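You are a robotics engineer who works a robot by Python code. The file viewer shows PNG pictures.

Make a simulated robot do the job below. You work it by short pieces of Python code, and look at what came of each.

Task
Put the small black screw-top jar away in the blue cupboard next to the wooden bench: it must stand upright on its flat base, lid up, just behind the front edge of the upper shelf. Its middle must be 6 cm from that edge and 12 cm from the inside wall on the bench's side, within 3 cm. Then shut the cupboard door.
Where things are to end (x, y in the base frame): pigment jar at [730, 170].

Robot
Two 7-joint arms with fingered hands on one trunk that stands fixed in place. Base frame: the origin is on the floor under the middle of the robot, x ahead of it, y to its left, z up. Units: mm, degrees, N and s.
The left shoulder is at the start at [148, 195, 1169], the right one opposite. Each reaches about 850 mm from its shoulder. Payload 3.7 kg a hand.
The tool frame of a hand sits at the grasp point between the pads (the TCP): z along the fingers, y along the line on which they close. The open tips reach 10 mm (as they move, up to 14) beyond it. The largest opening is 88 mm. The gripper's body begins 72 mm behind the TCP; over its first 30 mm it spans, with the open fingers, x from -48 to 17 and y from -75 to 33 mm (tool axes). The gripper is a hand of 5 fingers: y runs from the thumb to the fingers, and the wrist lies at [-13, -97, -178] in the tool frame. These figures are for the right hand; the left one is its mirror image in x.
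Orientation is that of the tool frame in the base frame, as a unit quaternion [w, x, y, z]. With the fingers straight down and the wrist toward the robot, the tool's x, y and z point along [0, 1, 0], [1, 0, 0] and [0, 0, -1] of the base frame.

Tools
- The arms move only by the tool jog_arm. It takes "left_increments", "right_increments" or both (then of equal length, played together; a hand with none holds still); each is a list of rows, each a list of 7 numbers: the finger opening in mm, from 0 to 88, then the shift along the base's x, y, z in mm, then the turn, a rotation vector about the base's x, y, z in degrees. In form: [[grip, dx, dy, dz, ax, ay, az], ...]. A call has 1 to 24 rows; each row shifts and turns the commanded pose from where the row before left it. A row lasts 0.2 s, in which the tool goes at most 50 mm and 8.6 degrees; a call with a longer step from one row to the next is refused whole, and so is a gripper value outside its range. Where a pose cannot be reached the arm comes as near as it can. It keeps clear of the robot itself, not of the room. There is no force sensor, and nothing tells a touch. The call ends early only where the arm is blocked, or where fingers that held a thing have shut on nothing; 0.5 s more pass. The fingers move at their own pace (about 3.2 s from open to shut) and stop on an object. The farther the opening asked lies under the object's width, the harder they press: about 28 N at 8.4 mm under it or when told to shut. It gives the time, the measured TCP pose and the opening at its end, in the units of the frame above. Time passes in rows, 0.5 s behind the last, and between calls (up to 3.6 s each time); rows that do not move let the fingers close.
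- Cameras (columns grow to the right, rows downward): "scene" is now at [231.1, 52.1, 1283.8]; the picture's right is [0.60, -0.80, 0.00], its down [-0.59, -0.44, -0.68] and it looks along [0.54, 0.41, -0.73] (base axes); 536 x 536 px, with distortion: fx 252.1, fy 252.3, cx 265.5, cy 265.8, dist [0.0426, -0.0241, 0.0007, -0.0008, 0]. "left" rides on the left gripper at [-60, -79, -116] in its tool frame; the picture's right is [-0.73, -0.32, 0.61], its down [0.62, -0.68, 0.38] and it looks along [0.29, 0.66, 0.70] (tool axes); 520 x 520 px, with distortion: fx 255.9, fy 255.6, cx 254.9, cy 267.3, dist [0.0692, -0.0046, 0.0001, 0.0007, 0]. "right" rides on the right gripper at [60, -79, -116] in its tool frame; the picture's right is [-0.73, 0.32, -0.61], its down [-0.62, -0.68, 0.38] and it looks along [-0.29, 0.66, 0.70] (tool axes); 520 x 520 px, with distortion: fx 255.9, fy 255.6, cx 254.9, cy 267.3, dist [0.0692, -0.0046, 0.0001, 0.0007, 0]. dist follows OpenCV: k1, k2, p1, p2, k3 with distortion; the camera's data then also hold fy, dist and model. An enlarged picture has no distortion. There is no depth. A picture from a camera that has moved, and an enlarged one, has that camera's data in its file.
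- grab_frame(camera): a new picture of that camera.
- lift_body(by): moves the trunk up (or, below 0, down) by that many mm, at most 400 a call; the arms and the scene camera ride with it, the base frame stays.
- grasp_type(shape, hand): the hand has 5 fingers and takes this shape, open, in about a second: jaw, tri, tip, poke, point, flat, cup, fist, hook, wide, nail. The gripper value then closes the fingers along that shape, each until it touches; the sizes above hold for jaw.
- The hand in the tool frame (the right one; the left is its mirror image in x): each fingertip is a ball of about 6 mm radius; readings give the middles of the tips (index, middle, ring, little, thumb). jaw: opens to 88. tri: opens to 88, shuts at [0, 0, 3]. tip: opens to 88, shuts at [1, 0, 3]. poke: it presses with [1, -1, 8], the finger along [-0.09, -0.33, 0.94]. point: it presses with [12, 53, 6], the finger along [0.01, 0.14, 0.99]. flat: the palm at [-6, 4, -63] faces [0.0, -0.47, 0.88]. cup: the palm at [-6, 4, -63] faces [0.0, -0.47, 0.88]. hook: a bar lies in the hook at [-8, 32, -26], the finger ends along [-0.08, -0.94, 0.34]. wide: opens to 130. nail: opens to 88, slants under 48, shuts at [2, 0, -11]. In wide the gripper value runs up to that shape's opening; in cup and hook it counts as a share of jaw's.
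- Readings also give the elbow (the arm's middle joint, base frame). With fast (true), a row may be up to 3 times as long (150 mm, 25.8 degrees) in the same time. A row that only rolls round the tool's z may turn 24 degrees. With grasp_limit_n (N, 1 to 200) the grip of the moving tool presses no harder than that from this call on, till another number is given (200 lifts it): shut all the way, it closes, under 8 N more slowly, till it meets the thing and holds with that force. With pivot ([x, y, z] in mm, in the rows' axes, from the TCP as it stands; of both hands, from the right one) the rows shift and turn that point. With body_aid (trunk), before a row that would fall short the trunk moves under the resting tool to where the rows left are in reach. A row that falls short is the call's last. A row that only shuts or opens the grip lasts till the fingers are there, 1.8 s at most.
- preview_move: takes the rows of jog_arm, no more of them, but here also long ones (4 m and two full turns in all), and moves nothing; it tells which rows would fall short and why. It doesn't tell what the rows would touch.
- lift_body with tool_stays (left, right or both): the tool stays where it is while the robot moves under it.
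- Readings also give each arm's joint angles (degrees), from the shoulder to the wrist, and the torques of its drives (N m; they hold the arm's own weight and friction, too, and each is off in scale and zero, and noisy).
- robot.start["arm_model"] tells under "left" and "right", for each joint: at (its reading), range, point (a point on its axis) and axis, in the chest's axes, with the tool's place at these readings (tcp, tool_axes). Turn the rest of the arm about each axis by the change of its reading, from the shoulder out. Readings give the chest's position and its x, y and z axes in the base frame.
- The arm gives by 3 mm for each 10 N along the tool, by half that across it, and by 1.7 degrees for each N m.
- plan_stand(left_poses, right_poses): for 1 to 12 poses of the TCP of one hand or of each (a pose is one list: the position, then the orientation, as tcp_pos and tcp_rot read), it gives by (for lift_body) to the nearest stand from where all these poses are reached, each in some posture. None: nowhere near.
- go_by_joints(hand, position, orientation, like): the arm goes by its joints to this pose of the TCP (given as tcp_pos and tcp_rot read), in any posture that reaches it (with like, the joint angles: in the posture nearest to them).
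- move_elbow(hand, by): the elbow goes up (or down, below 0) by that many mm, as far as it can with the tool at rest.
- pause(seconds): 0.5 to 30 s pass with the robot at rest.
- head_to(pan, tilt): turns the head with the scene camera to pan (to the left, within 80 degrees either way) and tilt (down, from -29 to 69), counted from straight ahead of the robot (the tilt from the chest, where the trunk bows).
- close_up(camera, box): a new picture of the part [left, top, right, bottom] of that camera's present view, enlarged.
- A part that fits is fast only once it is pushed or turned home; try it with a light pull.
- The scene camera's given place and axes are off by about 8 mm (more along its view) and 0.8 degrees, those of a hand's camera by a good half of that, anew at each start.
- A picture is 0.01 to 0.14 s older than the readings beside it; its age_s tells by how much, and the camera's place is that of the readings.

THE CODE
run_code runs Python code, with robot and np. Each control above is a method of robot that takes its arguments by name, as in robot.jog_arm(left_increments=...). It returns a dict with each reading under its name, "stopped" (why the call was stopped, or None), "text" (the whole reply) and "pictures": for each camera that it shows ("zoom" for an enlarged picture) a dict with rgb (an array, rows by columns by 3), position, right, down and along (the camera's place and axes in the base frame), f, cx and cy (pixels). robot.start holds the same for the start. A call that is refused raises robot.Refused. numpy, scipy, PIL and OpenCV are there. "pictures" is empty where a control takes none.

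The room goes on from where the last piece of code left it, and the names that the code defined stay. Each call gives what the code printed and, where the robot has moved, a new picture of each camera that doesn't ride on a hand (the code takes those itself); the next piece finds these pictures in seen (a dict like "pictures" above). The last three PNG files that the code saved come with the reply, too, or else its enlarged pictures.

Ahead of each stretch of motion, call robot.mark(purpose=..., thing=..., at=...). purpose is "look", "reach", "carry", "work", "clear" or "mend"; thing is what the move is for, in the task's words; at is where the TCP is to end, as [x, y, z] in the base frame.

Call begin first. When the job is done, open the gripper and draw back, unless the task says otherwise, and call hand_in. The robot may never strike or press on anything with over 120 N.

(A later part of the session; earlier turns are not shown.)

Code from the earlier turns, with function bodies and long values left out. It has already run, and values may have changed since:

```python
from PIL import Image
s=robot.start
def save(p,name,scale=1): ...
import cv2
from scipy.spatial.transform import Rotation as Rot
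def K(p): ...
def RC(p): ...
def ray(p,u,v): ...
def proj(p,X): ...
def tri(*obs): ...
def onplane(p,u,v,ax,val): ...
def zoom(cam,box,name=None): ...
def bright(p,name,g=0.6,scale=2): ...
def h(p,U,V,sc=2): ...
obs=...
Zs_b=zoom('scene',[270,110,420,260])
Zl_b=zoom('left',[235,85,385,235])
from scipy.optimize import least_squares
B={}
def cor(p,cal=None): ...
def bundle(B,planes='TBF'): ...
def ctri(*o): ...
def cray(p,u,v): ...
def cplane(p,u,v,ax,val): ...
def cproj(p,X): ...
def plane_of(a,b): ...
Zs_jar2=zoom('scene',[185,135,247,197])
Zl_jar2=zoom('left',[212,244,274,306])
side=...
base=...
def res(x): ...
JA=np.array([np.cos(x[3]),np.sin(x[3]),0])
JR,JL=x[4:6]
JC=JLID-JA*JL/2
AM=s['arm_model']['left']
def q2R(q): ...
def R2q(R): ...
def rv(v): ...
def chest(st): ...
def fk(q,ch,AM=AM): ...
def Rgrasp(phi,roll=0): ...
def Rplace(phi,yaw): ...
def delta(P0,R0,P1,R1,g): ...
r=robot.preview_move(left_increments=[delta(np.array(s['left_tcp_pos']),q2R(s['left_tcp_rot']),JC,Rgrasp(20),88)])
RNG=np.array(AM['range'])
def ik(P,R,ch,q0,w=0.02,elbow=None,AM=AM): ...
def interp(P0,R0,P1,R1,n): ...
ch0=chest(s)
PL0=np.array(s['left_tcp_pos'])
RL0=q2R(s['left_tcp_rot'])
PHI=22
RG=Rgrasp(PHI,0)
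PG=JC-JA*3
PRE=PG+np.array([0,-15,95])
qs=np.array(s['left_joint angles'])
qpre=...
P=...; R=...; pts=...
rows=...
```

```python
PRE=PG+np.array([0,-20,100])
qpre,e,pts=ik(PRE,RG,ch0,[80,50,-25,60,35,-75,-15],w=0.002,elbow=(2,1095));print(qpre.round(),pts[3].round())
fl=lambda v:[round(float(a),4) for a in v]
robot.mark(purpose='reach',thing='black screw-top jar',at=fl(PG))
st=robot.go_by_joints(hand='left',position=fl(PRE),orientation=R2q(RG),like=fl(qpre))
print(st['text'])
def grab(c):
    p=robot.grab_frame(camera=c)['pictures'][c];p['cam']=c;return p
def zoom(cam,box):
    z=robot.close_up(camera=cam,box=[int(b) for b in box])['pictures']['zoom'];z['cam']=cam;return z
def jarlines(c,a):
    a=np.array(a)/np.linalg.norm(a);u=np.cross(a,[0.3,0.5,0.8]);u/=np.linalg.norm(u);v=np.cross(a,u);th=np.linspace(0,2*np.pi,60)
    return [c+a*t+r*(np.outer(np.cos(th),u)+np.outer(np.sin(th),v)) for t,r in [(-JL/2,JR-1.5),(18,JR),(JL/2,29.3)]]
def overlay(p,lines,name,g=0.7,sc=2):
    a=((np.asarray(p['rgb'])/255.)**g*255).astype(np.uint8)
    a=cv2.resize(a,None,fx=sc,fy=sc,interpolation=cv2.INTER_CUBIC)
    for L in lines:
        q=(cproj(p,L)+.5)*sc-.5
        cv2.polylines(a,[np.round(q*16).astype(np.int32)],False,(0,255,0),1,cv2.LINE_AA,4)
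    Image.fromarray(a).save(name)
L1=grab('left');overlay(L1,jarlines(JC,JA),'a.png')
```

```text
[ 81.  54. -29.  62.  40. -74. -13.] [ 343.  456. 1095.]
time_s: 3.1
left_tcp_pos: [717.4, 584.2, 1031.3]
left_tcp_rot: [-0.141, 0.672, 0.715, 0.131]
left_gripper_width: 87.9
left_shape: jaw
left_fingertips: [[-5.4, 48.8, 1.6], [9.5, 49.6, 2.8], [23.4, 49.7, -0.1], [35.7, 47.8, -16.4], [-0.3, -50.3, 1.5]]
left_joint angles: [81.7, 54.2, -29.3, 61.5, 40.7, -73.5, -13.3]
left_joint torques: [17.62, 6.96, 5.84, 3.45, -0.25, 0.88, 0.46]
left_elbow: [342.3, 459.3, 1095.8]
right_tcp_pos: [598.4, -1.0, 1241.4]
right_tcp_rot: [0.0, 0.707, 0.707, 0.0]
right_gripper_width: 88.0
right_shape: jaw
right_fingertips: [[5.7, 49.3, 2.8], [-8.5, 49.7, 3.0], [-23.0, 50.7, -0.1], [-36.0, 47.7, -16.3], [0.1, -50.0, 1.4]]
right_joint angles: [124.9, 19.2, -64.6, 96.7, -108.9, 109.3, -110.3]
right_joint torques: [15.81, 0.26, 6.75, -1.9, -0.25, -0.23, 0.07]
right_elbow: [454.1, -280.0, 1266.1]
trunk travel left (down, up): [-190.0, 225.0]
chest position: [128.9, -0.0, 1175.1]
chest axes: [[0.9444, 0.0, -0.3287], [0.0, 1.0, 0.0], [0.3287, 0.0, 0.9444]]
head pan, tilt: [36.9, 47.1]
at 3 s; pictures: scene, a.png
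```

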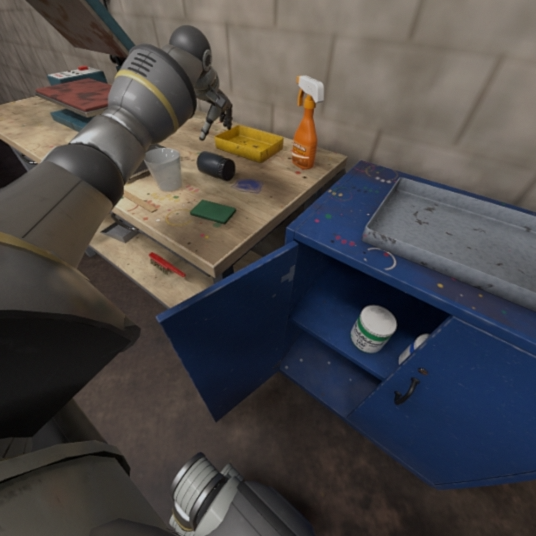

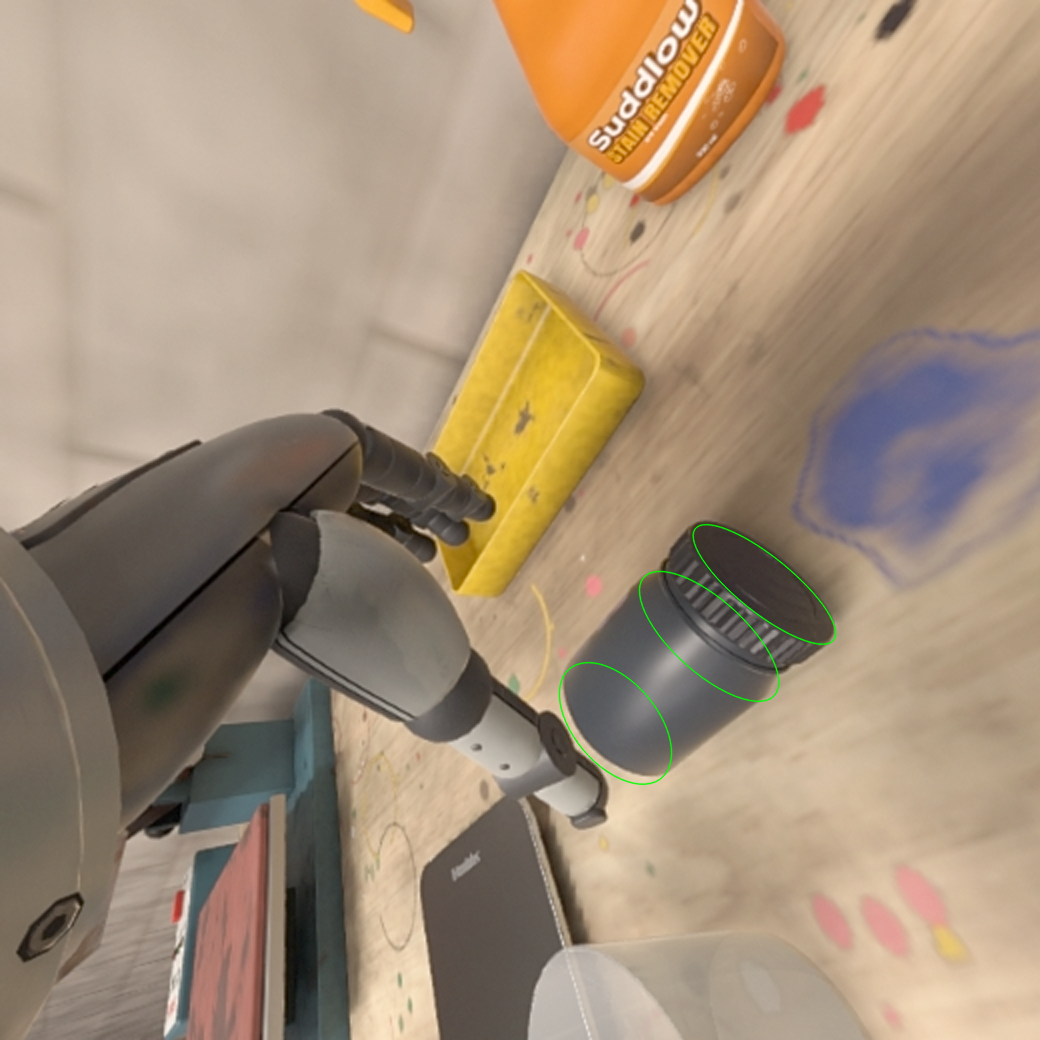

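```python
B['B_bp1']=obs['bp1']+[h(L1,831,921)];B['B_bp2']=obs['bp2']+[h(L1,885,926)];B['B_bp3']=obs['bp3']+[h(L1,921,896)]
B['B_blk'].append(h(L1,893,19))
B['B_red']=[h(Zs_b,201,442),h(Zl_b,303,767),h(L1,805,108)]
B['B_blk2']=[h(Zs_b,141,342),h(Zl_b,117,810),h(L1,638,231)]
B['B_pk']=[h(Zs_jar2,962,394),h(L1,594,586)]
print(ctri(*B['B_pk']))
if ctri(*B['B_pk'])[1][0]>2 or abs(ctri(*B['B_pk'])[0][2]-900)>5: del B['B_pk']
CAL,XP=bundle(B);print({c:v.round(2) for c,v in CAL.items()})
lid,_=ctri(h(Zs_jar2,761,606),h(Zl_jar2,740,320));print(lid,_)
side+=[h(L1,580,652),h(L1,632,592),h(L1,675,765),h(L1,765,702)]
base+=[h(L1,563,693),h(L1,590,748),h(L1,640,775)]
sol=least_squares(res,np.r_[lid,-1.5,32,95,30]);x=sol.x;print(x.round(2),np.degrees(x[3]),np.round(sol.fun,1))
JA=np.array([np.cos(x[3]),np.sin(x[3]),0]);JR,JL=x[4:6];JLID=x[:3];JC=JLID-JA*JL/2;print(JC)
def path(way,vp=38,vr=7):
    out=[]
    for (P0,R0_),(P1,R1) in zip(way[:-1],way[1:]):
        n=int(np.ceil(max(np.linalg.norm(np.array(P1)-P0)/vp,np.degrees(Rot.from_matrix(R1@R0_.T).magnitude())/vr)))
        out+=interp(np.array(P0,float),R0_,np.array(P1,float),R1,n)
    return out
def slerp(Ra,Rb,t): return Rot.from_rotvec(Rot.from_matrix(Rb@Ra.T).as_rotvec()*t).as_matrix()@Ra
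for yaw in [-15,-30]:
  RP=Rplace(PHI,yaw)
  q=np.array(st['left_joint angles'])
  for i,(P,R) in enumerate(path([(PRE,RG),([620,330,1010],slerp(RG,RP,.25)),([560,170,960],slerp(RG,RP,.45))])):
    q,e,pts=ik(P,R,ch0,q)
    if i%3==0: print(P.round(),R[:,2].round(2),q.round(),round(e,1),pts[3].round(),pts[5].round())
  ch=(ch0[0]+[0,0,-150],ch0[1])
  for i,(P,R) in enumerate(path([([560,170,810],slerp(RG,RP,.45)),([610,170,640],slerp(RG,RP,.8)),([730,165,535],RP)])):
    q,e,pts=ik(P,R,ch,q)
    print(P.round(),R[:,2].round(2),q.round(),round(e,1),pts[3].round(),pts[5].round())
```

```text
(array([777.2, 590.7, 942.7]), [26.0, 26.0])
cost 14.550846061657172 361 z [895.94572728 896.33437962  66.42620279] [2.1 2.  8.2 2.4 2.  2.1 2.4 2.  2.1]
{'scene': array([-5.31, -1.53,  6.42, -0.43,  0.38, -0.48]), 'left': array([ 3.37,  3.05, -4.35,  0.14,  0.28, -0.34]), 'right': array([ 2.04, -4.3 ,  3.62,  0.01, -0.02,  0.4 ])}
[723.1 555.1 929.1] [0.3, 0.3]
[722.9  554.74 927.66  -1.51  31.78  97.12  29.46] -86.7477449516967 [-0.2 -0.4 -1.4 -0.2  0.3  0.7  0.8  0.6  0.  -0.3 -0.1  0.7  0.5  0.3
 -0.2 -0.8 -0.5 -0.7  1.   0.9  0.4  0.7  0.4  0.8  1.4  0.6  0.3  0.4
  0.4  0.9  0.1  0.5 -0.3 -0.4 -0.2  0.6 -0.1]
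[720.14335706 603.22450894 927.65718188]
[ 706.  552. 1028.] [-0.    0.34 -0.94] [ 76.  57. -27.  73.  42. -76.  -4.] 0.0 [ 324.  466. 1083.] [ 609.  495. 1197.]
[ 669.  457. 1020.] [ 0.07  0.22 -0.97] [ 62.  60. -22.  98.  40. -82.  22.] 0.0 [ 287.  479. 1060.] [ 560.  411. 1185.]
[ 632.  362. 1013.] [ 0.15  0.12 -0.98] [ 55.  58. -20. 117.  35. -90.  45.] 0.0 [ 277.  472. 1034.] [ 511.  325. 1171.]
[596. 266. 990.] [ 0.25 -0.   -0.97] [ 49.  49. -24. 132.  21. -99.  64.] 0.0 [284. 440. 987.] [ 461.  237. 1138.]
[560. 170. 960.] [ 0.38 -0.11 -0.92] [  45.   36.  -36.  140.   -1. -107.   80.] 0.0 [291. 378. 929.] [ 410.  146. 1094.]
[568. 170. 782.] [ 0.44 -0.16 -0.88] [ 39.  37. -36. 137.  -7. -99.  86.] 0.0 [266. 380. 766.] [412. 147. 908.]
[577. 170. 753.] [ 0.51 -0.19 -0.84] [ 34.  36. -37. 134. -13. -92.  94.] 0.0 [244. 377. 756.] [414. 147. 872.]
[585. 170. 725.] [ 0.57 -0.22 -0.79] [ 30.  35. -37. 129. -19. -85. 102.] 0.0 [225. 372. 746.] [416. 147. 835.]
[593. 170. 697.] [ 0.63 -0.25 -0.74] [ 27.  33. -37. 124. -25. -78. 110.] 0.0 [210. 363. 736.] [419. 145. 798.]
[602. 170. 668.] [ 0.69 -0.26 -0.68] [ 24.  31. -37. 118. -31. -72. 119.] 0.0 [198. 350. 727.] [423. 142. 761.]
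[610. 170. 640.] [ 0.74 -0.27 -0.61] [ 23.  28. -37. 111. -37. -67. 129.] 0.0 [190. 335. 718.] [428. 139. 724.]
[634. 169. 619.] [ 0.78 -0.27 -0.57] [ 25.  24. -37. 103. -41. -62. 136.] 0.0 [201. 317. 712.] [450. 135. 697.]
[658. 168. 598.] [ 0.81 -0.27 -0.52] [ 27.  21. -36.  94. -45. -58. 144.] 0.0 [215. 297. 708.] [472. 130. 670.]
[682. 167. 577.] [ 0.84 -0.26 -0.47] [ 30.  17. -36.  84. -50. -54. 153.] 0.0 [233. 277. 706.] [495. 126. 643.]
[706. 166. 556.] [ 0.87 -0.25 -0.42] [ 34.  14. -36.  73. -56. -51. 163.] 0.0 [256. 256. 708.] [518. 121. 616.]
[730. 165. 535.] [ 0.9  -0.24 -0.37] [ 36.   3. -22.  59. -74. -40. 172.] 0.1 [269. 200. 707.] [541. 115. 590.]
[ 706.  552. 1028.] [-0.01  0.33 -0.94] [ 76.  57. -27.  72.  42. -76.  -4.] 0.0 [ 325.  466. 1084.] [ 610.  497. 1198.]
[ 669.  457. 1020.] [ 0.05  0.21 -0.98] [ 63.  60. -22.  97.  43. -82.  20.] 0.0 [ 288.  479. 1062.] [ 563.  416. 1188.]
[ 632.  362. 1013.] [ 0.12  0.09 -0.99] [ 55.  59. -20. 116.  39. -88.  42.] 0.0 [ 277.  474. 1038.] [ 515.  334. 1176.]
[596. 266. 990.] [ 0.21 -0.05 -0.98] [ 49.  51. -22. 130.  28. -95.  61.] 0.0 [280. 448. 994.] [ 465.  252. 1144.]
[560. 170. 960.] [ 0.32 -0.18 -0.93] [  44.   39.  -31.  140.    9. -101.   77.] 0.0 [284. 393. 936.] [ 415.  168. 1102.]
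[568. 170. 782.] [ 0.37 -0.24 -0.9 ] [ 38.  39. -31. 138.   4. -93.  82.] 0.0 [256. 395. 774.] [416. 172. 916.]
[577. 170. 753.] [ 0.43 -0.29 -0.85] [ 32.  39. -31. 134.  -2. -84.  88.] 0.0 [232. 392. 762.] [418. 176. 879.]
[585. 170. 725.] [ 0.49 -0.34 -0.81] [ 27.  38. -30. 130.  -7. -75.  94.] 0.0 [210. 386. 752.] [420. 178. 842.]
[593. 170. 697.] [ 0.54 -0.38 -0.75] [ 23.  35. -29. 125. -13. -67. 100.] 0.0 [192. 375. 741.] [422. 180. 805.]
[602. 170. 668.] [ 0.59 -0.41 -0.69] [ 20.  32. -28. 120. -19. -59. 107.] 0.0 [177. 360. 729.] [425. 180. 767.]
[610. 170. 640.] [ 0.65 -0.44 -0.63] [ 17.  28. -27. 113. -25. -51. 114.] 0.0 [164. 340. 718.] [428. 180. 729.]
[634. 169. 619.] [ 0.68 -0.45 -0.58] [ 19.  24. -26. 105. -29. -45. 119.] 0.0 [174. 318. 709.] [449. 178. 701.]
[658. 168. 598.] [ 0.71 -0.46 -0.53] [ 21.  19. -24.  96. -34. -38. 125.] 0.0 [186. 294. 702.] [470. 176. 673.]
[682. 167. 577.] [ 0.75 -0.46 -0.48] [ 24.  14. -21.  86. -41. -31. 131.] 0.0 [201. 266. 696.] [491. 173. 645.]
[706. 166. 556.] [ 0.77 -0.47 -0.43] [ 27.   8. -16.  76. -53. -23. 141.] 0.0 [221. 234. 695.] [513. 170. 618.]
[730. 165. 535.] [ 0.8  -0.46 -0.37] [ 33.   6. -16.  63. -73. -20. 165.] 0.0 [252. 220. 702.] [535. 166. 590.]
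at 3 s; pictures: none, as the robot has not moved
```

```python
def brief(st):
    for k in ['stopped','time_s','left_tcp_pos','left_tcp_rot','left_gripper_width','left_fingertips','left_joint angles','left_joint torques','left_elbow','right_tcp_pos','chest position','chest axes','trunk travel left (down, up)']: print(k,st.get(k))
def mkrows(P0,R0_,poses,g):
    rows=[]
    for i,(P,R) in enumerate(poses):
        rows.append(delta(P0,R0_,P,R,g[i] if hasattr(g,'__len__') else g));P0,R0_=np.array(P,float),R
    return rows
PG=JC+JA*3;PG[2]=928.5
rows=mkrows(PRE,RG,[(PRE+(PG-PRE)*t,RG) for t in [.22,.48,.72,.9,1]],88)+[[53,0,0,0,0,0,0],[53,0,0,0,0,0,0]]
robot.mark(purpose='reach',thing='black screw-top jar',at=fl(PG))
st=robot.jog_arm(left_increments=rows);brief(st)
CP,CR=PG.copy(),RG.copy()
L2=grab('left');overlay(L2,jarlines(JC,JA),'a.png')
Z=zoom('scene',[165,110,265,210]);overlay(Z,jarlines(JC,JA),'b.png')
```

```text
stopped None
time_s 6.3
left_tcp_pos [719.1, 601.3, 930.6]
left_tcp_rot [-0.14, 0.672, 0.715, 0.13]
left_gripper_width 55.3
left_fingertips [[-4.6, 36.0, 3.5], [8.7, 35.5, 2.8], [22.3, 34.8, 0.3], [35.1, 32.1, -10.8], [-1.4, -32.8, 2.7]]
left_joint angles [71.9, 52.5, -28.2, 55.6, 40.9, -60.5, -14.0]
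left_joint torques [17.52, 9.34, 5.46, 3.5, -0.19, 0.8, 0.49]
left_elbow [336.5, 450.0, 1062.6]
right_tcp_pos [598.3, -0.9, 1241.6]
chest position [128.9, -0.0, 1175.1]
chest axes [[0.9444, 0.0, -0.3287], [0.0, 1.0, 0.0], [0.3287, 0.0, 0.9444]]
trunk travel left (down, up) [-190.0, 225.0]
at 6 s; pictures: scene, a.png, b.png
```

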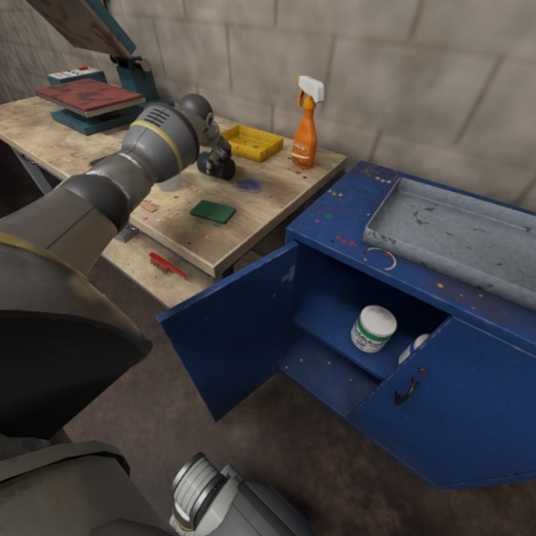

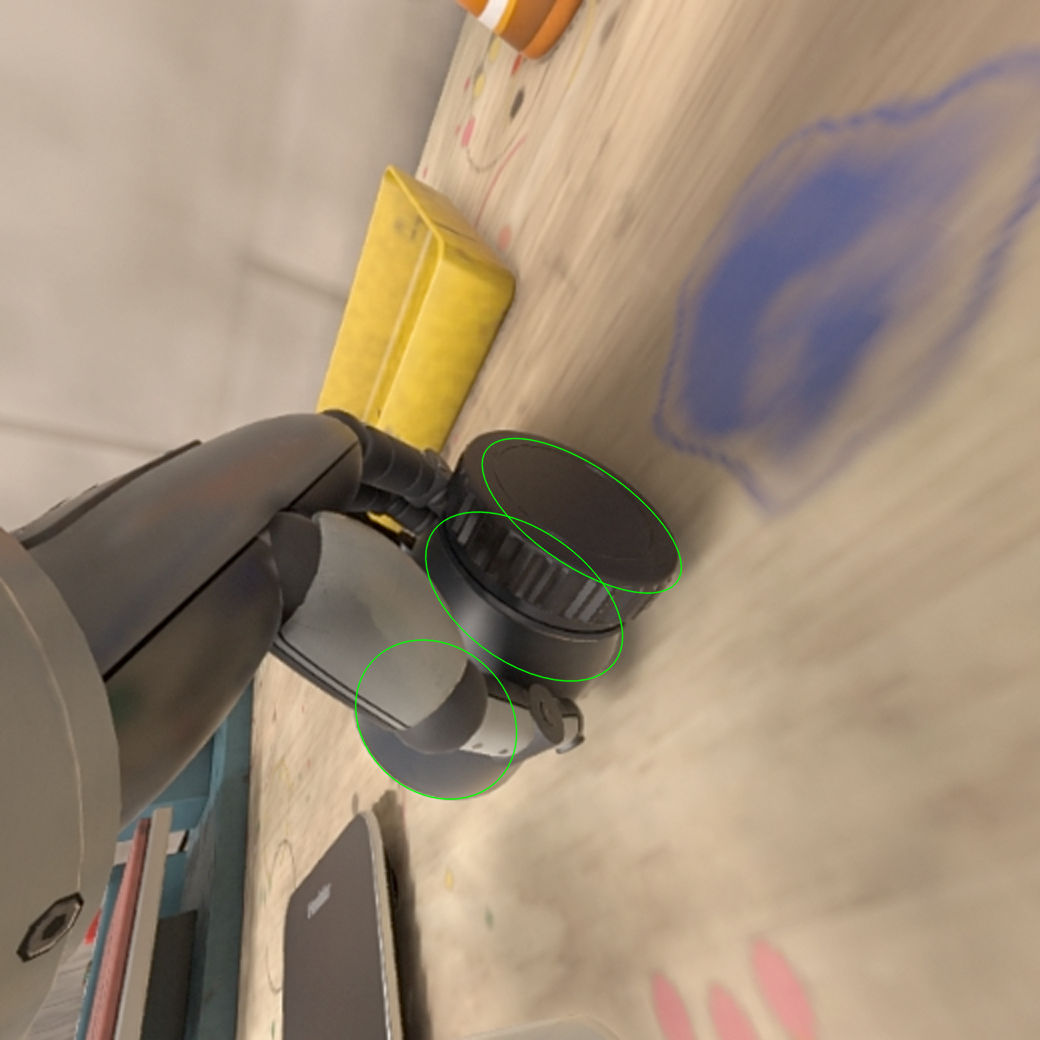

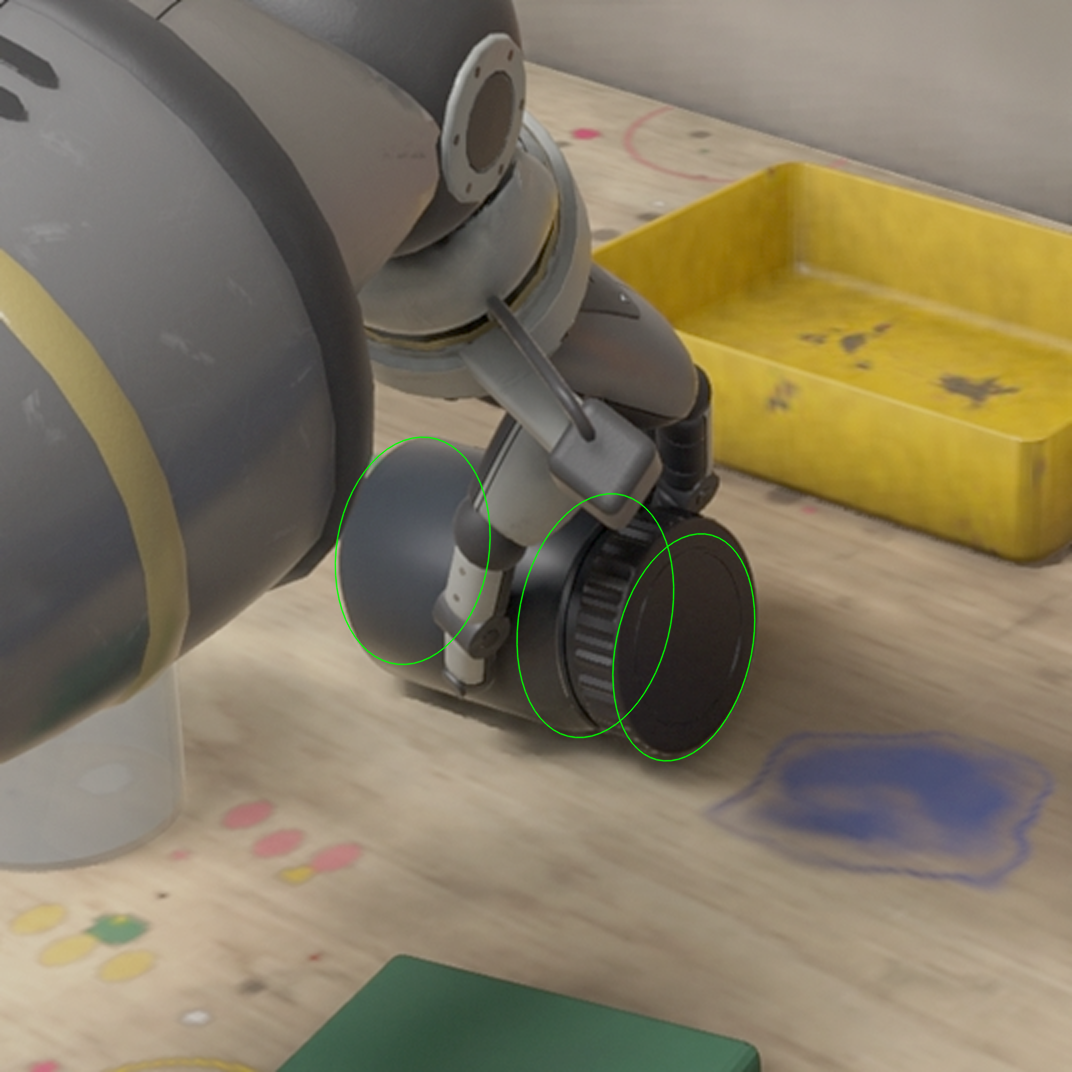

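```python
q,e,pts=ik(np.array(st['left_tcp_pos']),q2R(st['left_tcp_rot']),ch0,[81.7,54.2,-29.3,61.5,40.7,-73.5,-13.3]);print('min-norm',q.round(1),pts[3].round())
S2=grab('scene')
P,R,pts,_=fk(st['left_joint angles'],chest(st))
overlay(S2,[np.linspace(pts[2],pts[3],20),np.linspace(pts[3],pts[5],20),np.linspace(pts[5],P,10)],'a.png')
def linedist(o,d,a,b):
    u=(b-a)/np.linalg.norm(b-a);n=np.cross(d,u);n/=np.linalg.norm(n)
    t=np.linalg.lstsq(np.c_[u,-d],o-a,rcond=None)[0][0]
    return round(abs((a-o)@n)),round(t)
for uv in [(128,122),(184,177),(68,179),(126,224),(105,155),(140,193)]: print('fore',uv,linedist(*cray(S2,*uv),pts[3],pts[5]))
for uv in [(0,218),(55,190),(108,235),(70,290),(150,345)]: print('upper',uv,linedist(*cray(S2,*uv),pts[1],pts[3]))
```

```text
min-norm [ 72.2  52.8 -28.9  55.7  41.3 -60.4 -13.7] [ 333.  452. 1062.]
fore (128, 122) (54, 152)
fore (184, 177) (64, 159)
fore (68, 179) (42, 8)
fore (126, 224) (47, 11)
fore (105, 155) (38, 78)
fore (140, 193) (31, 71)
upper (0, 218) (37, 168)
upper (55, 190) (38, 280)
upper (108, 235) (37, 275)
upper (70, 290) (38, 137)
upper (150, 345) (105, 53)
at 6 s; pictures: a.png
```

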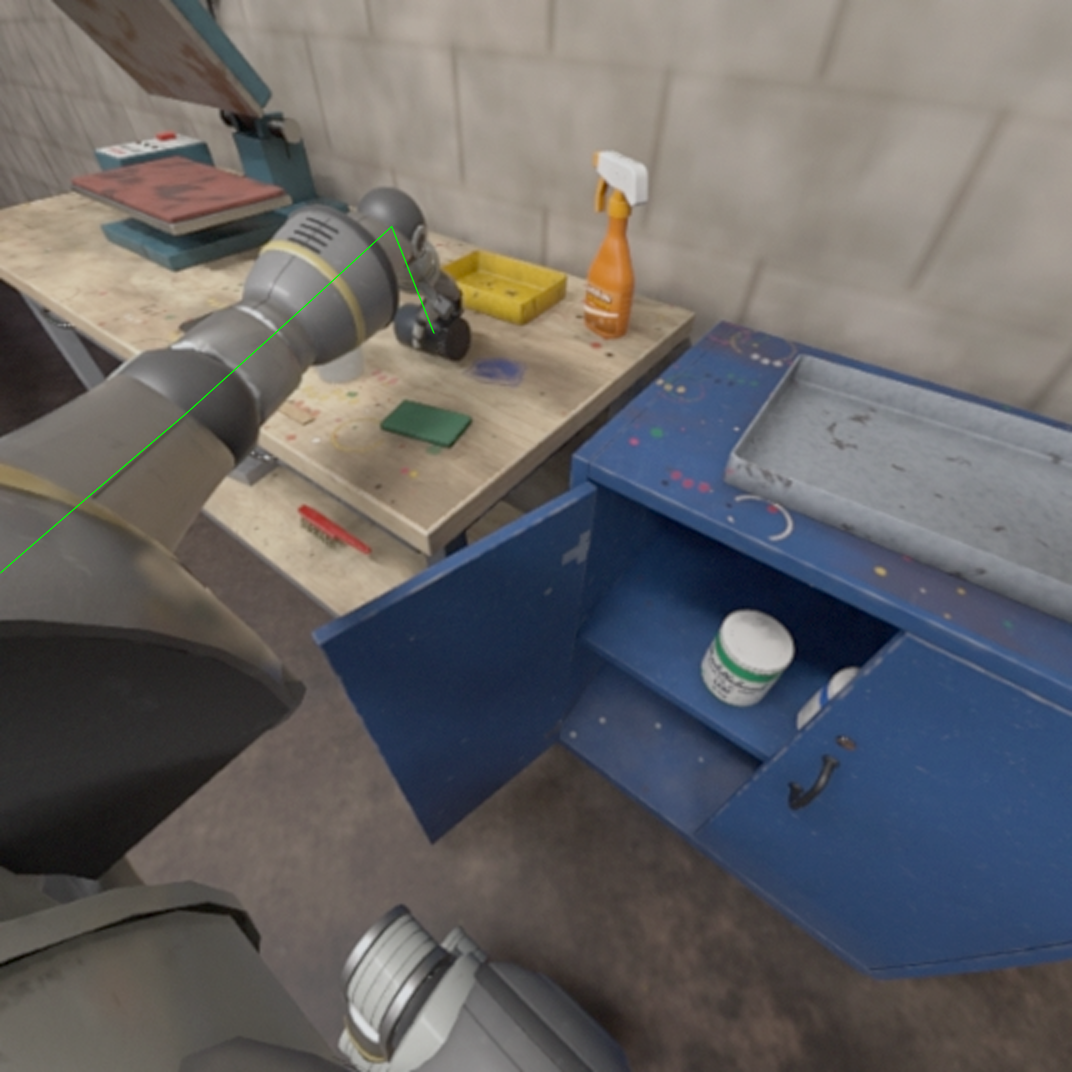

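```python
def sdbox(X,lo,hi):
    lo=np.array(lo,float);hi=np.array(hi,float);q=np.abs(X-(lo+hi)/2)-(hi-lo)/2
    return np.linalg.norm(np.maximum(q,0),axis=1)+np.minimum(q.max(1),0)
HINGE=np.array([645,280,0.])
def doorframe(ang):
    a=np.radians(ang);u=np.array([-np.sin(a),-np.cos(a),0]);n=np.array([-np.cos(a),np.sin(a),0]);return u,n
def sdseg(X,a,b,r):
    a=np.array(a,float);b=np.array(b,float);t=np.clip((X-a)@(b-a)/((b-a)@(b-a)),0,1);return np.linalg.norm(X-a-np.outer(t,b-a),axis=1)-r
def world(X,ang=105.2,dz=0,shelf=True):
    u,n=doorframe(ang);Y=np.c_[(X-HINGE)@u,(X-HINGE)@n,X[:,2]]
    d={'door':sdbox(Y,[0,-18,80],[348,0,873]),'handle':sdbox(Y,[290,0,490],[315,45,625]),'bench':sdbox(X,[445,348,840],[1090,2000,899]),'top':sdbox(X,[645,-440,872],[1090,304,899]),
       'wall':sdbox(X,[645,280,0],[1090,304,899]),'rdoor':sdbox(X,[643,-440,80],[665,-66,873]),'tray':sdbox(X,[710,-400,899],[1020,160,940]),
       'tub':np.maximum(np.hypot(X[:,0]-754,X[:,1]-24)-54,X[:,2]-620),'cup':sdbox(X,[553,625,899],[648,720,992]),'bottle':sdseg(X,[930,430,930],[910,425,1110],50),
       'rhand':np.minimum(sdseg(X,[598,-15,1290+dz],[500,-13,1420+dz],70),sdseg(X,[520,58,1357+dz],[520,40,1380+dz],30))}
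    if shelf: d['shelf']=sdbox(X,[672,-420,455],[1070,280,478])
    return d
JT_c=q2R(st['left_tcp_rot']).T@(JC-np.array(st['left_tcp_pos']));JT_a=RG.T@JA
HAND=[([13,-70,-142],40),([13,-45,-110],42),([14,-15,-85],36),([14,20,-62],34),([0,45,-30],15),([28,45,-30],18),([0,47,0],12),([24,47,0],12),([0,-47,0],10),([0,-42,-35],16),([-60,-79,-122],27),([-30,-79,-135],22)]
def spheres(q,ch,jar=True):
    P,R,pts,_=fk(q,ch);S,E,W=pts[1],pts[3],pts[5]
    C=[S+(E-S)*t for t in [0.1,.3,.5,.75,1]]+[E+(W-E)*t for t in [.25,.52,.78,1]];r=[95,75,50,45,50,42,64,48,45]
    C+=[P+R@np.array(a,float) for a,b in HAND];r+=[b for a,b in HAND]
    if jar: C+=[P+R@(JT_c+JT_a*t) for t in [-22,22]];r+=[41,41]
    return np.array(C),np.array(r)
def clear(q,ch,jar=True,skip=(),**k):
    C,r=spheres(q,ch,jar);d=world(C,dz=ch[0][2]-1175,**k)
    best=min(((float((v-r).min()),n,int((v-r).argmin())) for n,v in d.items() if n not in skip));return round(best[0],2),best[1],best[2]
qg=np.array(st['left_joint angles'])
PA=PG+np.array([0,-70,110]);qA=qg
for P,R in interp(PG,RG,PA,RG,4): qA,e,pts=ik(P,R,ch0,qA)
print(qA.round(),pts[3].round())
from scipy.optimize import minimize
RP=Rplace(PHI,-15);PP=np.array([732,165,535.])
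chl=(ch0[0]+[0,0,-150],ch0[1])
qP,e,pts=ik(PP,RP,chl,[35,3,-20,60,110,40,-20],w=0.002,elbow=(1,215));print('place',qP.round(),pts[3].round())
def cost(qM,verbose=False):
    c=0
    for t in np.linspace(0.1,1,10):
        q=qA+(qM-qA)*t;d=clear(q,ch0);c+=max(0,50-d[0])**2
        if verbose: P,R,pts,_=fk(q,ch0);print(P.round(),(R@JT_a).round(2),pts[3].round(),d)
    d=clear(qM,chl);c+=3*max(0,45-d[0])**2
    P,R,pts,_=fk(qM,ch0)
    c+=0.03*(P[1]-165)**2+0.03*(P[0]-560)**2+0.05*(pts[3][1]-215)**2+0.3*np.degrees(Rot.from_matrix(R@RP.T).magnitude())**2+0.002*(P[2]-900)**2
    c+=0.01*np.sum((qM-qP)**2)+0.005*np.sum((qM-qA)**2)
    return c
bnd=[(a+6,b-6) for a,b in RNG]
for q0 in [[30,5,-10,130,100,30,-20],[45,5,-10,135,10,-60,70]]:
    so=minimize(cost,q0,bounds=bnd,method='L-BFGS-B',options=dict(eps=0.1,maxiter=60));print(so.x.round(),so.fun);cost(so.x,True)
```

```text
[ 79.  53. -29.  72.  38. -79.  -5.] [ 344.  452. 1086.]
place [ 38.   6. -29.  58. 112.  44.  -6.] [278. 215. 711.]
[ 53.   2. -13. 133. 148.  83. -86.] 2087.113953389488
[ 785.  410. 1059.] [-0.34 -0.94  0.05] [ 359.  433. 1066.] (18.65, 'bottle', 16)
[ 809.  291. 1105.] [-0.62 -0.79  0.01] [ 370.  412. 1045.] (53.4, 'bottle', 21)
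[ 799.  195. 1170.] [-0.76 -0.65 -0.06] [ 379.  389. 1025.] (91.88, 'bench', 4)
[ 765.  138. 1240.] [-0.8  -0.58 -0.11] [ 385.  364. 1004.] (71.39, 'bench', 4)
[ 726.  124. 1300.] [-0.81 -0.59 -0.07] [387. 338. 985.] (53.84, 'bench', 4)
[ 694.  141. 1336.] [-0.79 -0.6   0.08] [387. 311. 966.] (45.18, 'door', 4)
[ 676.  172. 1339.] [-0.76 -0.57  0.32] [384. 284. 949.] (39.45, 'door', 4)
[ 670.  197. 1312.] [-0.68 -0.44  0.58] [378. 255. 934.] (47.08, 'rhand', 19)
[ 665.  200. 1262.] [-0.53 -0.26  0.81] [369. 226. 921.] (48.98, 'rhand', 19)
[ 650.  179. 1204.] [-0.29 -0.07  0.95] [359. 197. 910.] (56.97, 'rhand', 19)
[  58.    3.  -11.  138.  -19. -109.   83.] 924.7677842397147
[ 737.  469. 1040.] [ 0.08 -1.    0.04] [ 359.  434. 1068.] (72.69, 'bottle', 13)
[ 746.  411. 1044.] [ 0.11 -0.99  0.09] [ 371.  413. 1050.] (60.94, 'bottle', 14)
[ 748.  356. 1052.] [ 0.14 -0.97  0.18] [ 381.  391. 1031.] (69.13, 'bottle', 14)
[ 744.  306. 1064.] [ 0.17 -0.94  0.28] [ 388.  368. 1013.] (77.94, 'bench', 4)
[ 733.  263. 1079.] [ 0.19 -0.89  0.42] [392. 344. 996.] (60.52, 'bench', 4)
[ 718.  228. 1097.] [ 0.2  -0.8   0.56] [394. 318. 980.] (49.79, 'bench', 4)
[ 697.  202. 1116.] [ 0.2  -0.68  0.71] [394. 292. 964.] (48.27, 'door', 4)
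[ 673.  185. 1134.] [ 0.17 -0.51  0.85] [391. 265. 950.] (49.66, 'rhand', 19)
[ 646.  177. 1151.] [ 0.12 -0.3   0.95] [386. 237. 938.] (56.26, 'rhand', 19)
[ 616.  179. 1164.] [ 0.05 -0.05  1.  ] [379. 209. 927.] (62.56, 'rhand', 19)
at 6 s; pictures: none, as the robot has not moved
```

```python
def sim(q,poses,ch,every=1,jar=True,**k):
    for i,(P,R) in enumerate(poses):
        q,e,pts=ik(P,R,ch,q)
        if i%every==0 or i==len(poses)-1: print(np.round(P),q.round(),round(e,1),pts[3].round(),clear(q,ch,jar,**k))
    return q
PA=PG+np.array([0,-60,105]);qA=qg
for P,R in interp(PG,RG,PA,RG,4): qA,e,pts=ik(P,R,ch0,qA)
qM=np.array([52,3,-11,134,-19,-108,84.])
cost(qM,True)
PM,RM,_,_=fk(qM,ch0)
RP=Rplace(PHI,-20)
print('descent')
q=sim(qM,path([(PM,RM),([572,165,960],slerp(RM,RP,.3)),([572,165,810],slerp(RM,RP,.6)),([585,165,765],slerp(RM,RP,.7))]),ch0)
chl=(ch0[0]+[0,0,-170],ch0[1])
q=sim(q,path([([585,165,595],slerp(RM,RP,.7)),([732,165,548],RP),([732,165,527],RP)]),chl,skip=('shelf',))
```

```text
[ 737.  479. 1027.] [ 0.08 -1.    0.04] [ 357.  435. 1066.] (76.78, 'bottle', 13)
[ 746.  420. 1023.] [ 0.12 -0.99  0.09] [ 368.  414. 1045.] (61.88, 'bottle', 13)
[ 748.  365. 1024.] [ 0.16 -0.97  0.17] [ 376.  392. 1024.] (68.19, 'bottle', 14)
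[ 745.  314. 1028.] [ 0.2  -0.94  0.28] [ 381.  368. 1003.] (72.36, 'bench', 4)
[ 735.  270. 1036.] [ 0.24 -0.88  0.4 ] [383. 343. 983.] (54.7, 'bench', 4)
[ 721.  233. 1047.] [ 0.27 -0.8   0.54] [382. 317. 964.] (42.35, 'door', 4)
[ 703.  205. 1061.] [ 0.28 -0.67  0.69] [378. 291. 946.] (34.5, 'door', 4)
[ 681.  186. 1075.] [ 0.28 -0.5   0.82] [372. 263. 931.] (40.52, 'door', 4)
[ 656.  176. 1089.] [ 0.25 -0.29  0.92] [363. 235. 917.] (58.31, 'door', 4)
[ 629.  175. 1100.] [ 0.2  -0.05  0.98] [353. 207. 905.] (78.02, 'rhand', 19)
descent
[ 615.  173. 1065.] [  44.    4.  -12.  137.  -21. -103.   87.] 0.0 [312. 211. 878.] (85.85, 'door', 4)
[ 600.  170. 1030.] [ 35.   5. -14. 139. -23. -96.  91.] 0.0 [268. 217. 858.] (75.41, 'top', 21)
[586. 168. 995.] [ 27.   6. -15. 140. -25. -89.  95.] 0.0 [221. 223. 844.] (52.36, 'top', 21)
[572. 165. 960.] [ 19.   8. -17. 140. -28. -81. 100.] 0.0 [175. 230. 837.] (41.03, 'top', 21)
[572. 165. 922.] [ 14.   9. -17. 136. -31. -73. 105.] 0.0 [145. 236. 837.] (31.87, 'top', 21)
[572. 165. 885.] [ 10.   9. -17. 131. -34. -65. 111.] 0.0 [121. 238. 838.] (26.86, 'top', 22)
[572. 165. 848.] [  7.   9. -17. 125. -39. -57. 117.] 0.0 [104. 237. 840.] (27.09, 'top', 22)
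[572. 165. 810.] [  5.   8. -16. 119. -44. -50. 124.] 0.0 [ 93. 231. 841.] (39.22, 'top', 22)
[578. 165. 788.] [  5.   7. -16. 114. -47. -46. 128.] 0.0 [ 95. 226. 840.] (43.66, 'door', 14)
[585. 165. 765.] [  6.   6. -15. 109. -51. -42. 132.] 0.0 [ 99. 220. 839.] (42.06, 'door', 14)
[614. 165. 586.] [ 11.   4. -15. 102. -52. -40. 134.] 0.0 [127. 213. 666.] (34.47, 'door', 14)
[644. 165. 576.] [ 15.   3. -14.  95. -54. -38. 137.] 0.0 [155. 207. 665.] (26.88, 'door', 14)
[673. 165. 567.] [ 20.   2. -13.  87. -57. -35. 141.] 0.0 [183. 200. 666.] (25.8, 'door', 14)
[703. 165. 557.] [ 26.   1. -12.  79. -62. -33. 146.] 0.0 [214. 194. 671.] (24.16, 'door', 12)
[732. 165. 548.] [ 31.   0. -12.  69. -68. -31. 154.] 0.0 [246. 191. 679.] (35.72, 'door', 12)
[732. 165. 527.] [ 33.   1. -14.  64. -74. -31. 163.] 0.0 [254. 192. 682.] (35.73, 'door', 12)
at 6 s; pictures: none, as the robot has not moved
```

```python
GR=49
def go(poses,g,extra=[],**k):
    global CP,CR,st
    rows=mkrows(CP,CR,poses,g)+extra
    st=robot.jog_arm(left_increments=rows,**k)
    CP,CR=np.array(poses[-1][0],float),poses[-1][1]
    brief(st);return st
robot.mark(purpose='carry',thing='black screw-top jar',at=[732,165,530])
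go([(PG+d,RG) for d in np.array([[0,-1,10],[0,-10,38],[0,-32,74],[0,-60,105]])],GR)
L3=grab('left')
def jar_now(st):
    R=q2R(st['left_tcp_rot']);return np.array(st['left_tcp_pos'])+R@JT_c,R@JT_a
overlay(L3,jarlines(*jar_now(st)),'a.png')
Z3=zoom('scene',[180,70,290,180]);overlay(Z3,jarlines(*jar_now(st)),'b.png')
```

```text
stopped None
time_s 7.6
left_tcp_pos [719.0, 540.9, 1036.1]
left_tcp_rot [-0.139, 0.672, 0.715, 0.131]
left_gripper_width 54.0
left_fingertips [[-4.4, 34.7, 3.4], [8.7, 35.5, 2.8], [22.3, 34.8, 0.3], [35.0, 30.7, -10.0], [-0.4, -34.4, 2.1]]
left_joint angles [79.2, 53.2, -28.3, 70.3, 38.1, -78.5, -6.8]
left_joint torques [18.5, 7.36, 6.06, 3.21, -0.22, 0.79, 0.4]
left_elbow [341.0, 452.6, 1085.0]
right_tcp_pos [598.4, -0.7, 1241.3]
chest position [129.0, 0.2, 1175.1]
chest axes [[0.9444, 0.0, -0.3289], [0.0, 1.0, -0.0001], [0.3289, 0.0001, 0.9444]]
trunk travel left (down, up) [-190.0, 225.0]
at 8 s; pictures: scene, a.png, b.png
```

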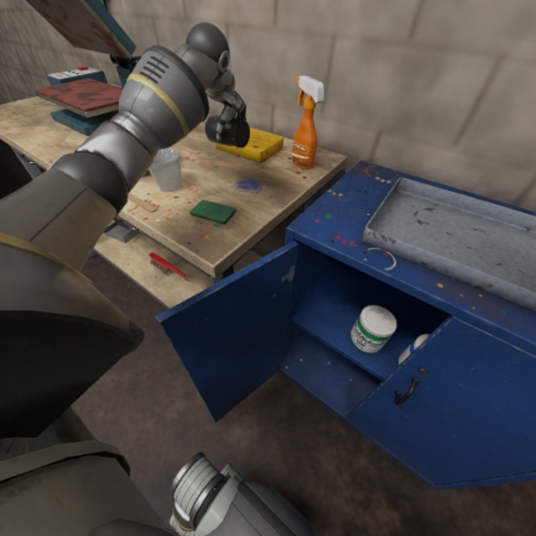

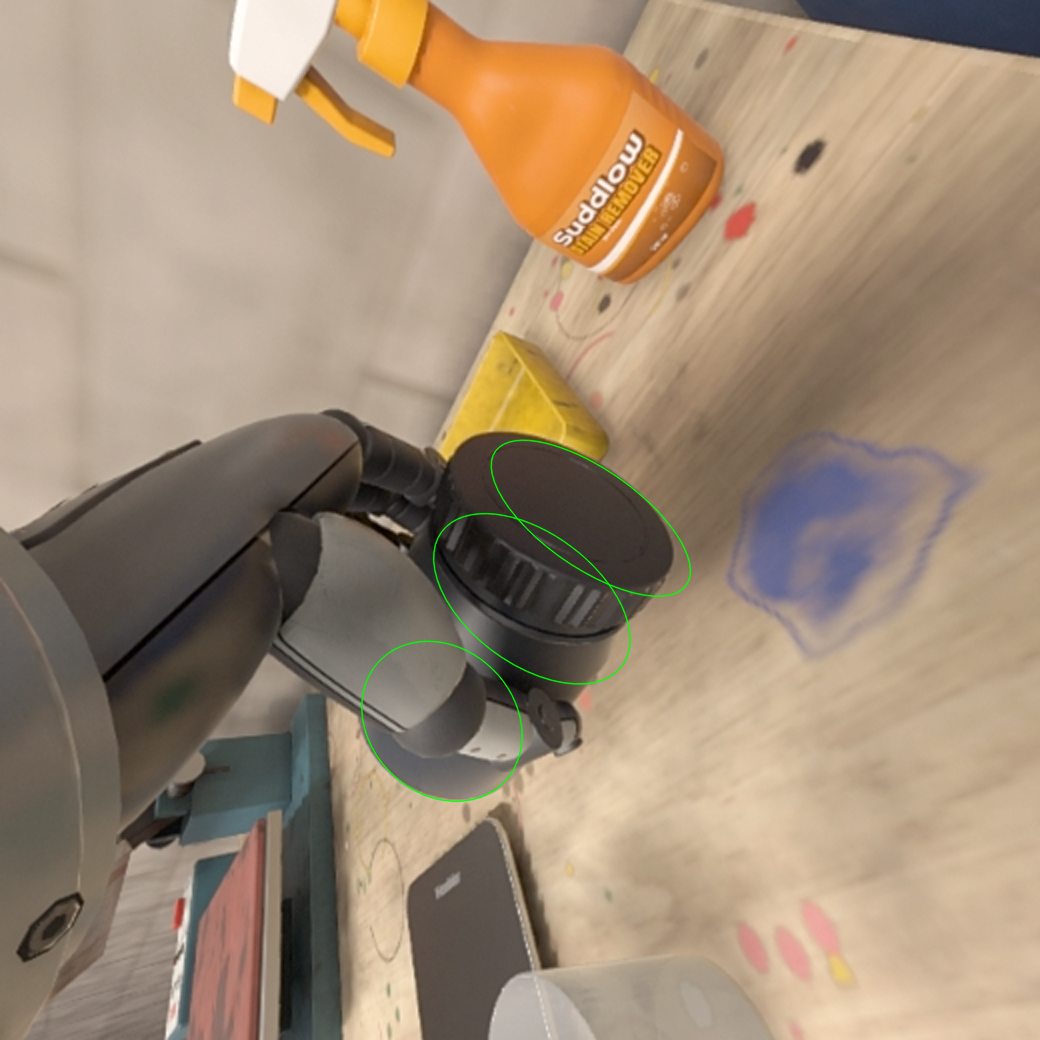

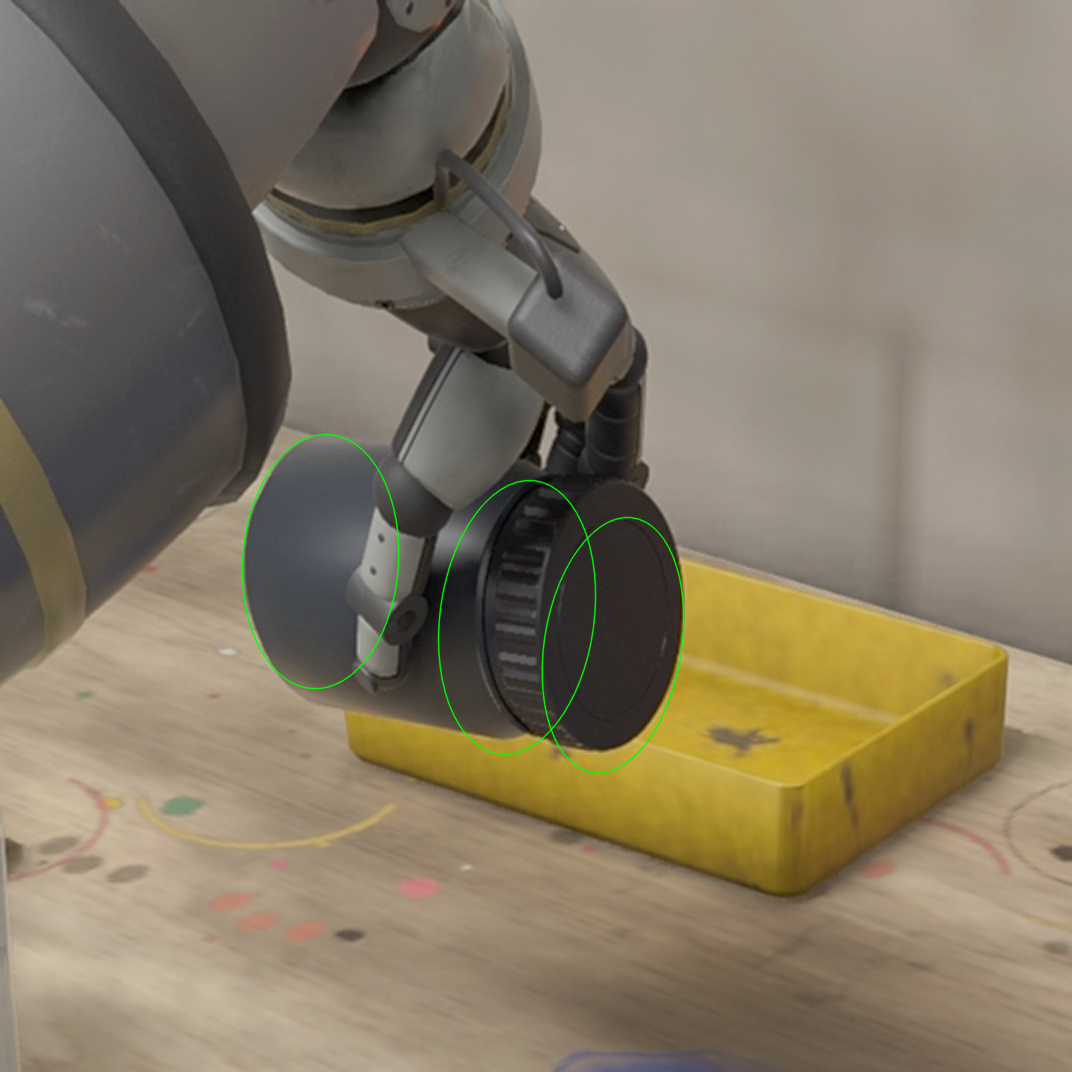

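```python
Zl3=zoom('left',[160,200,370,410]);overlay(Zl3,[],'a.png',0.55)
Z3=zoom('scene',[195,105,260,170]);overlay(Z3,[],'b.png',0.55)
L3b=grab('left');print(np.abs(L3b['rgb'].astype(float)-L3['rgb'])[210:400,180:340].mean())
```

```text
0.9289473684210526
at 8 s; pictures: a.png, b.png
```

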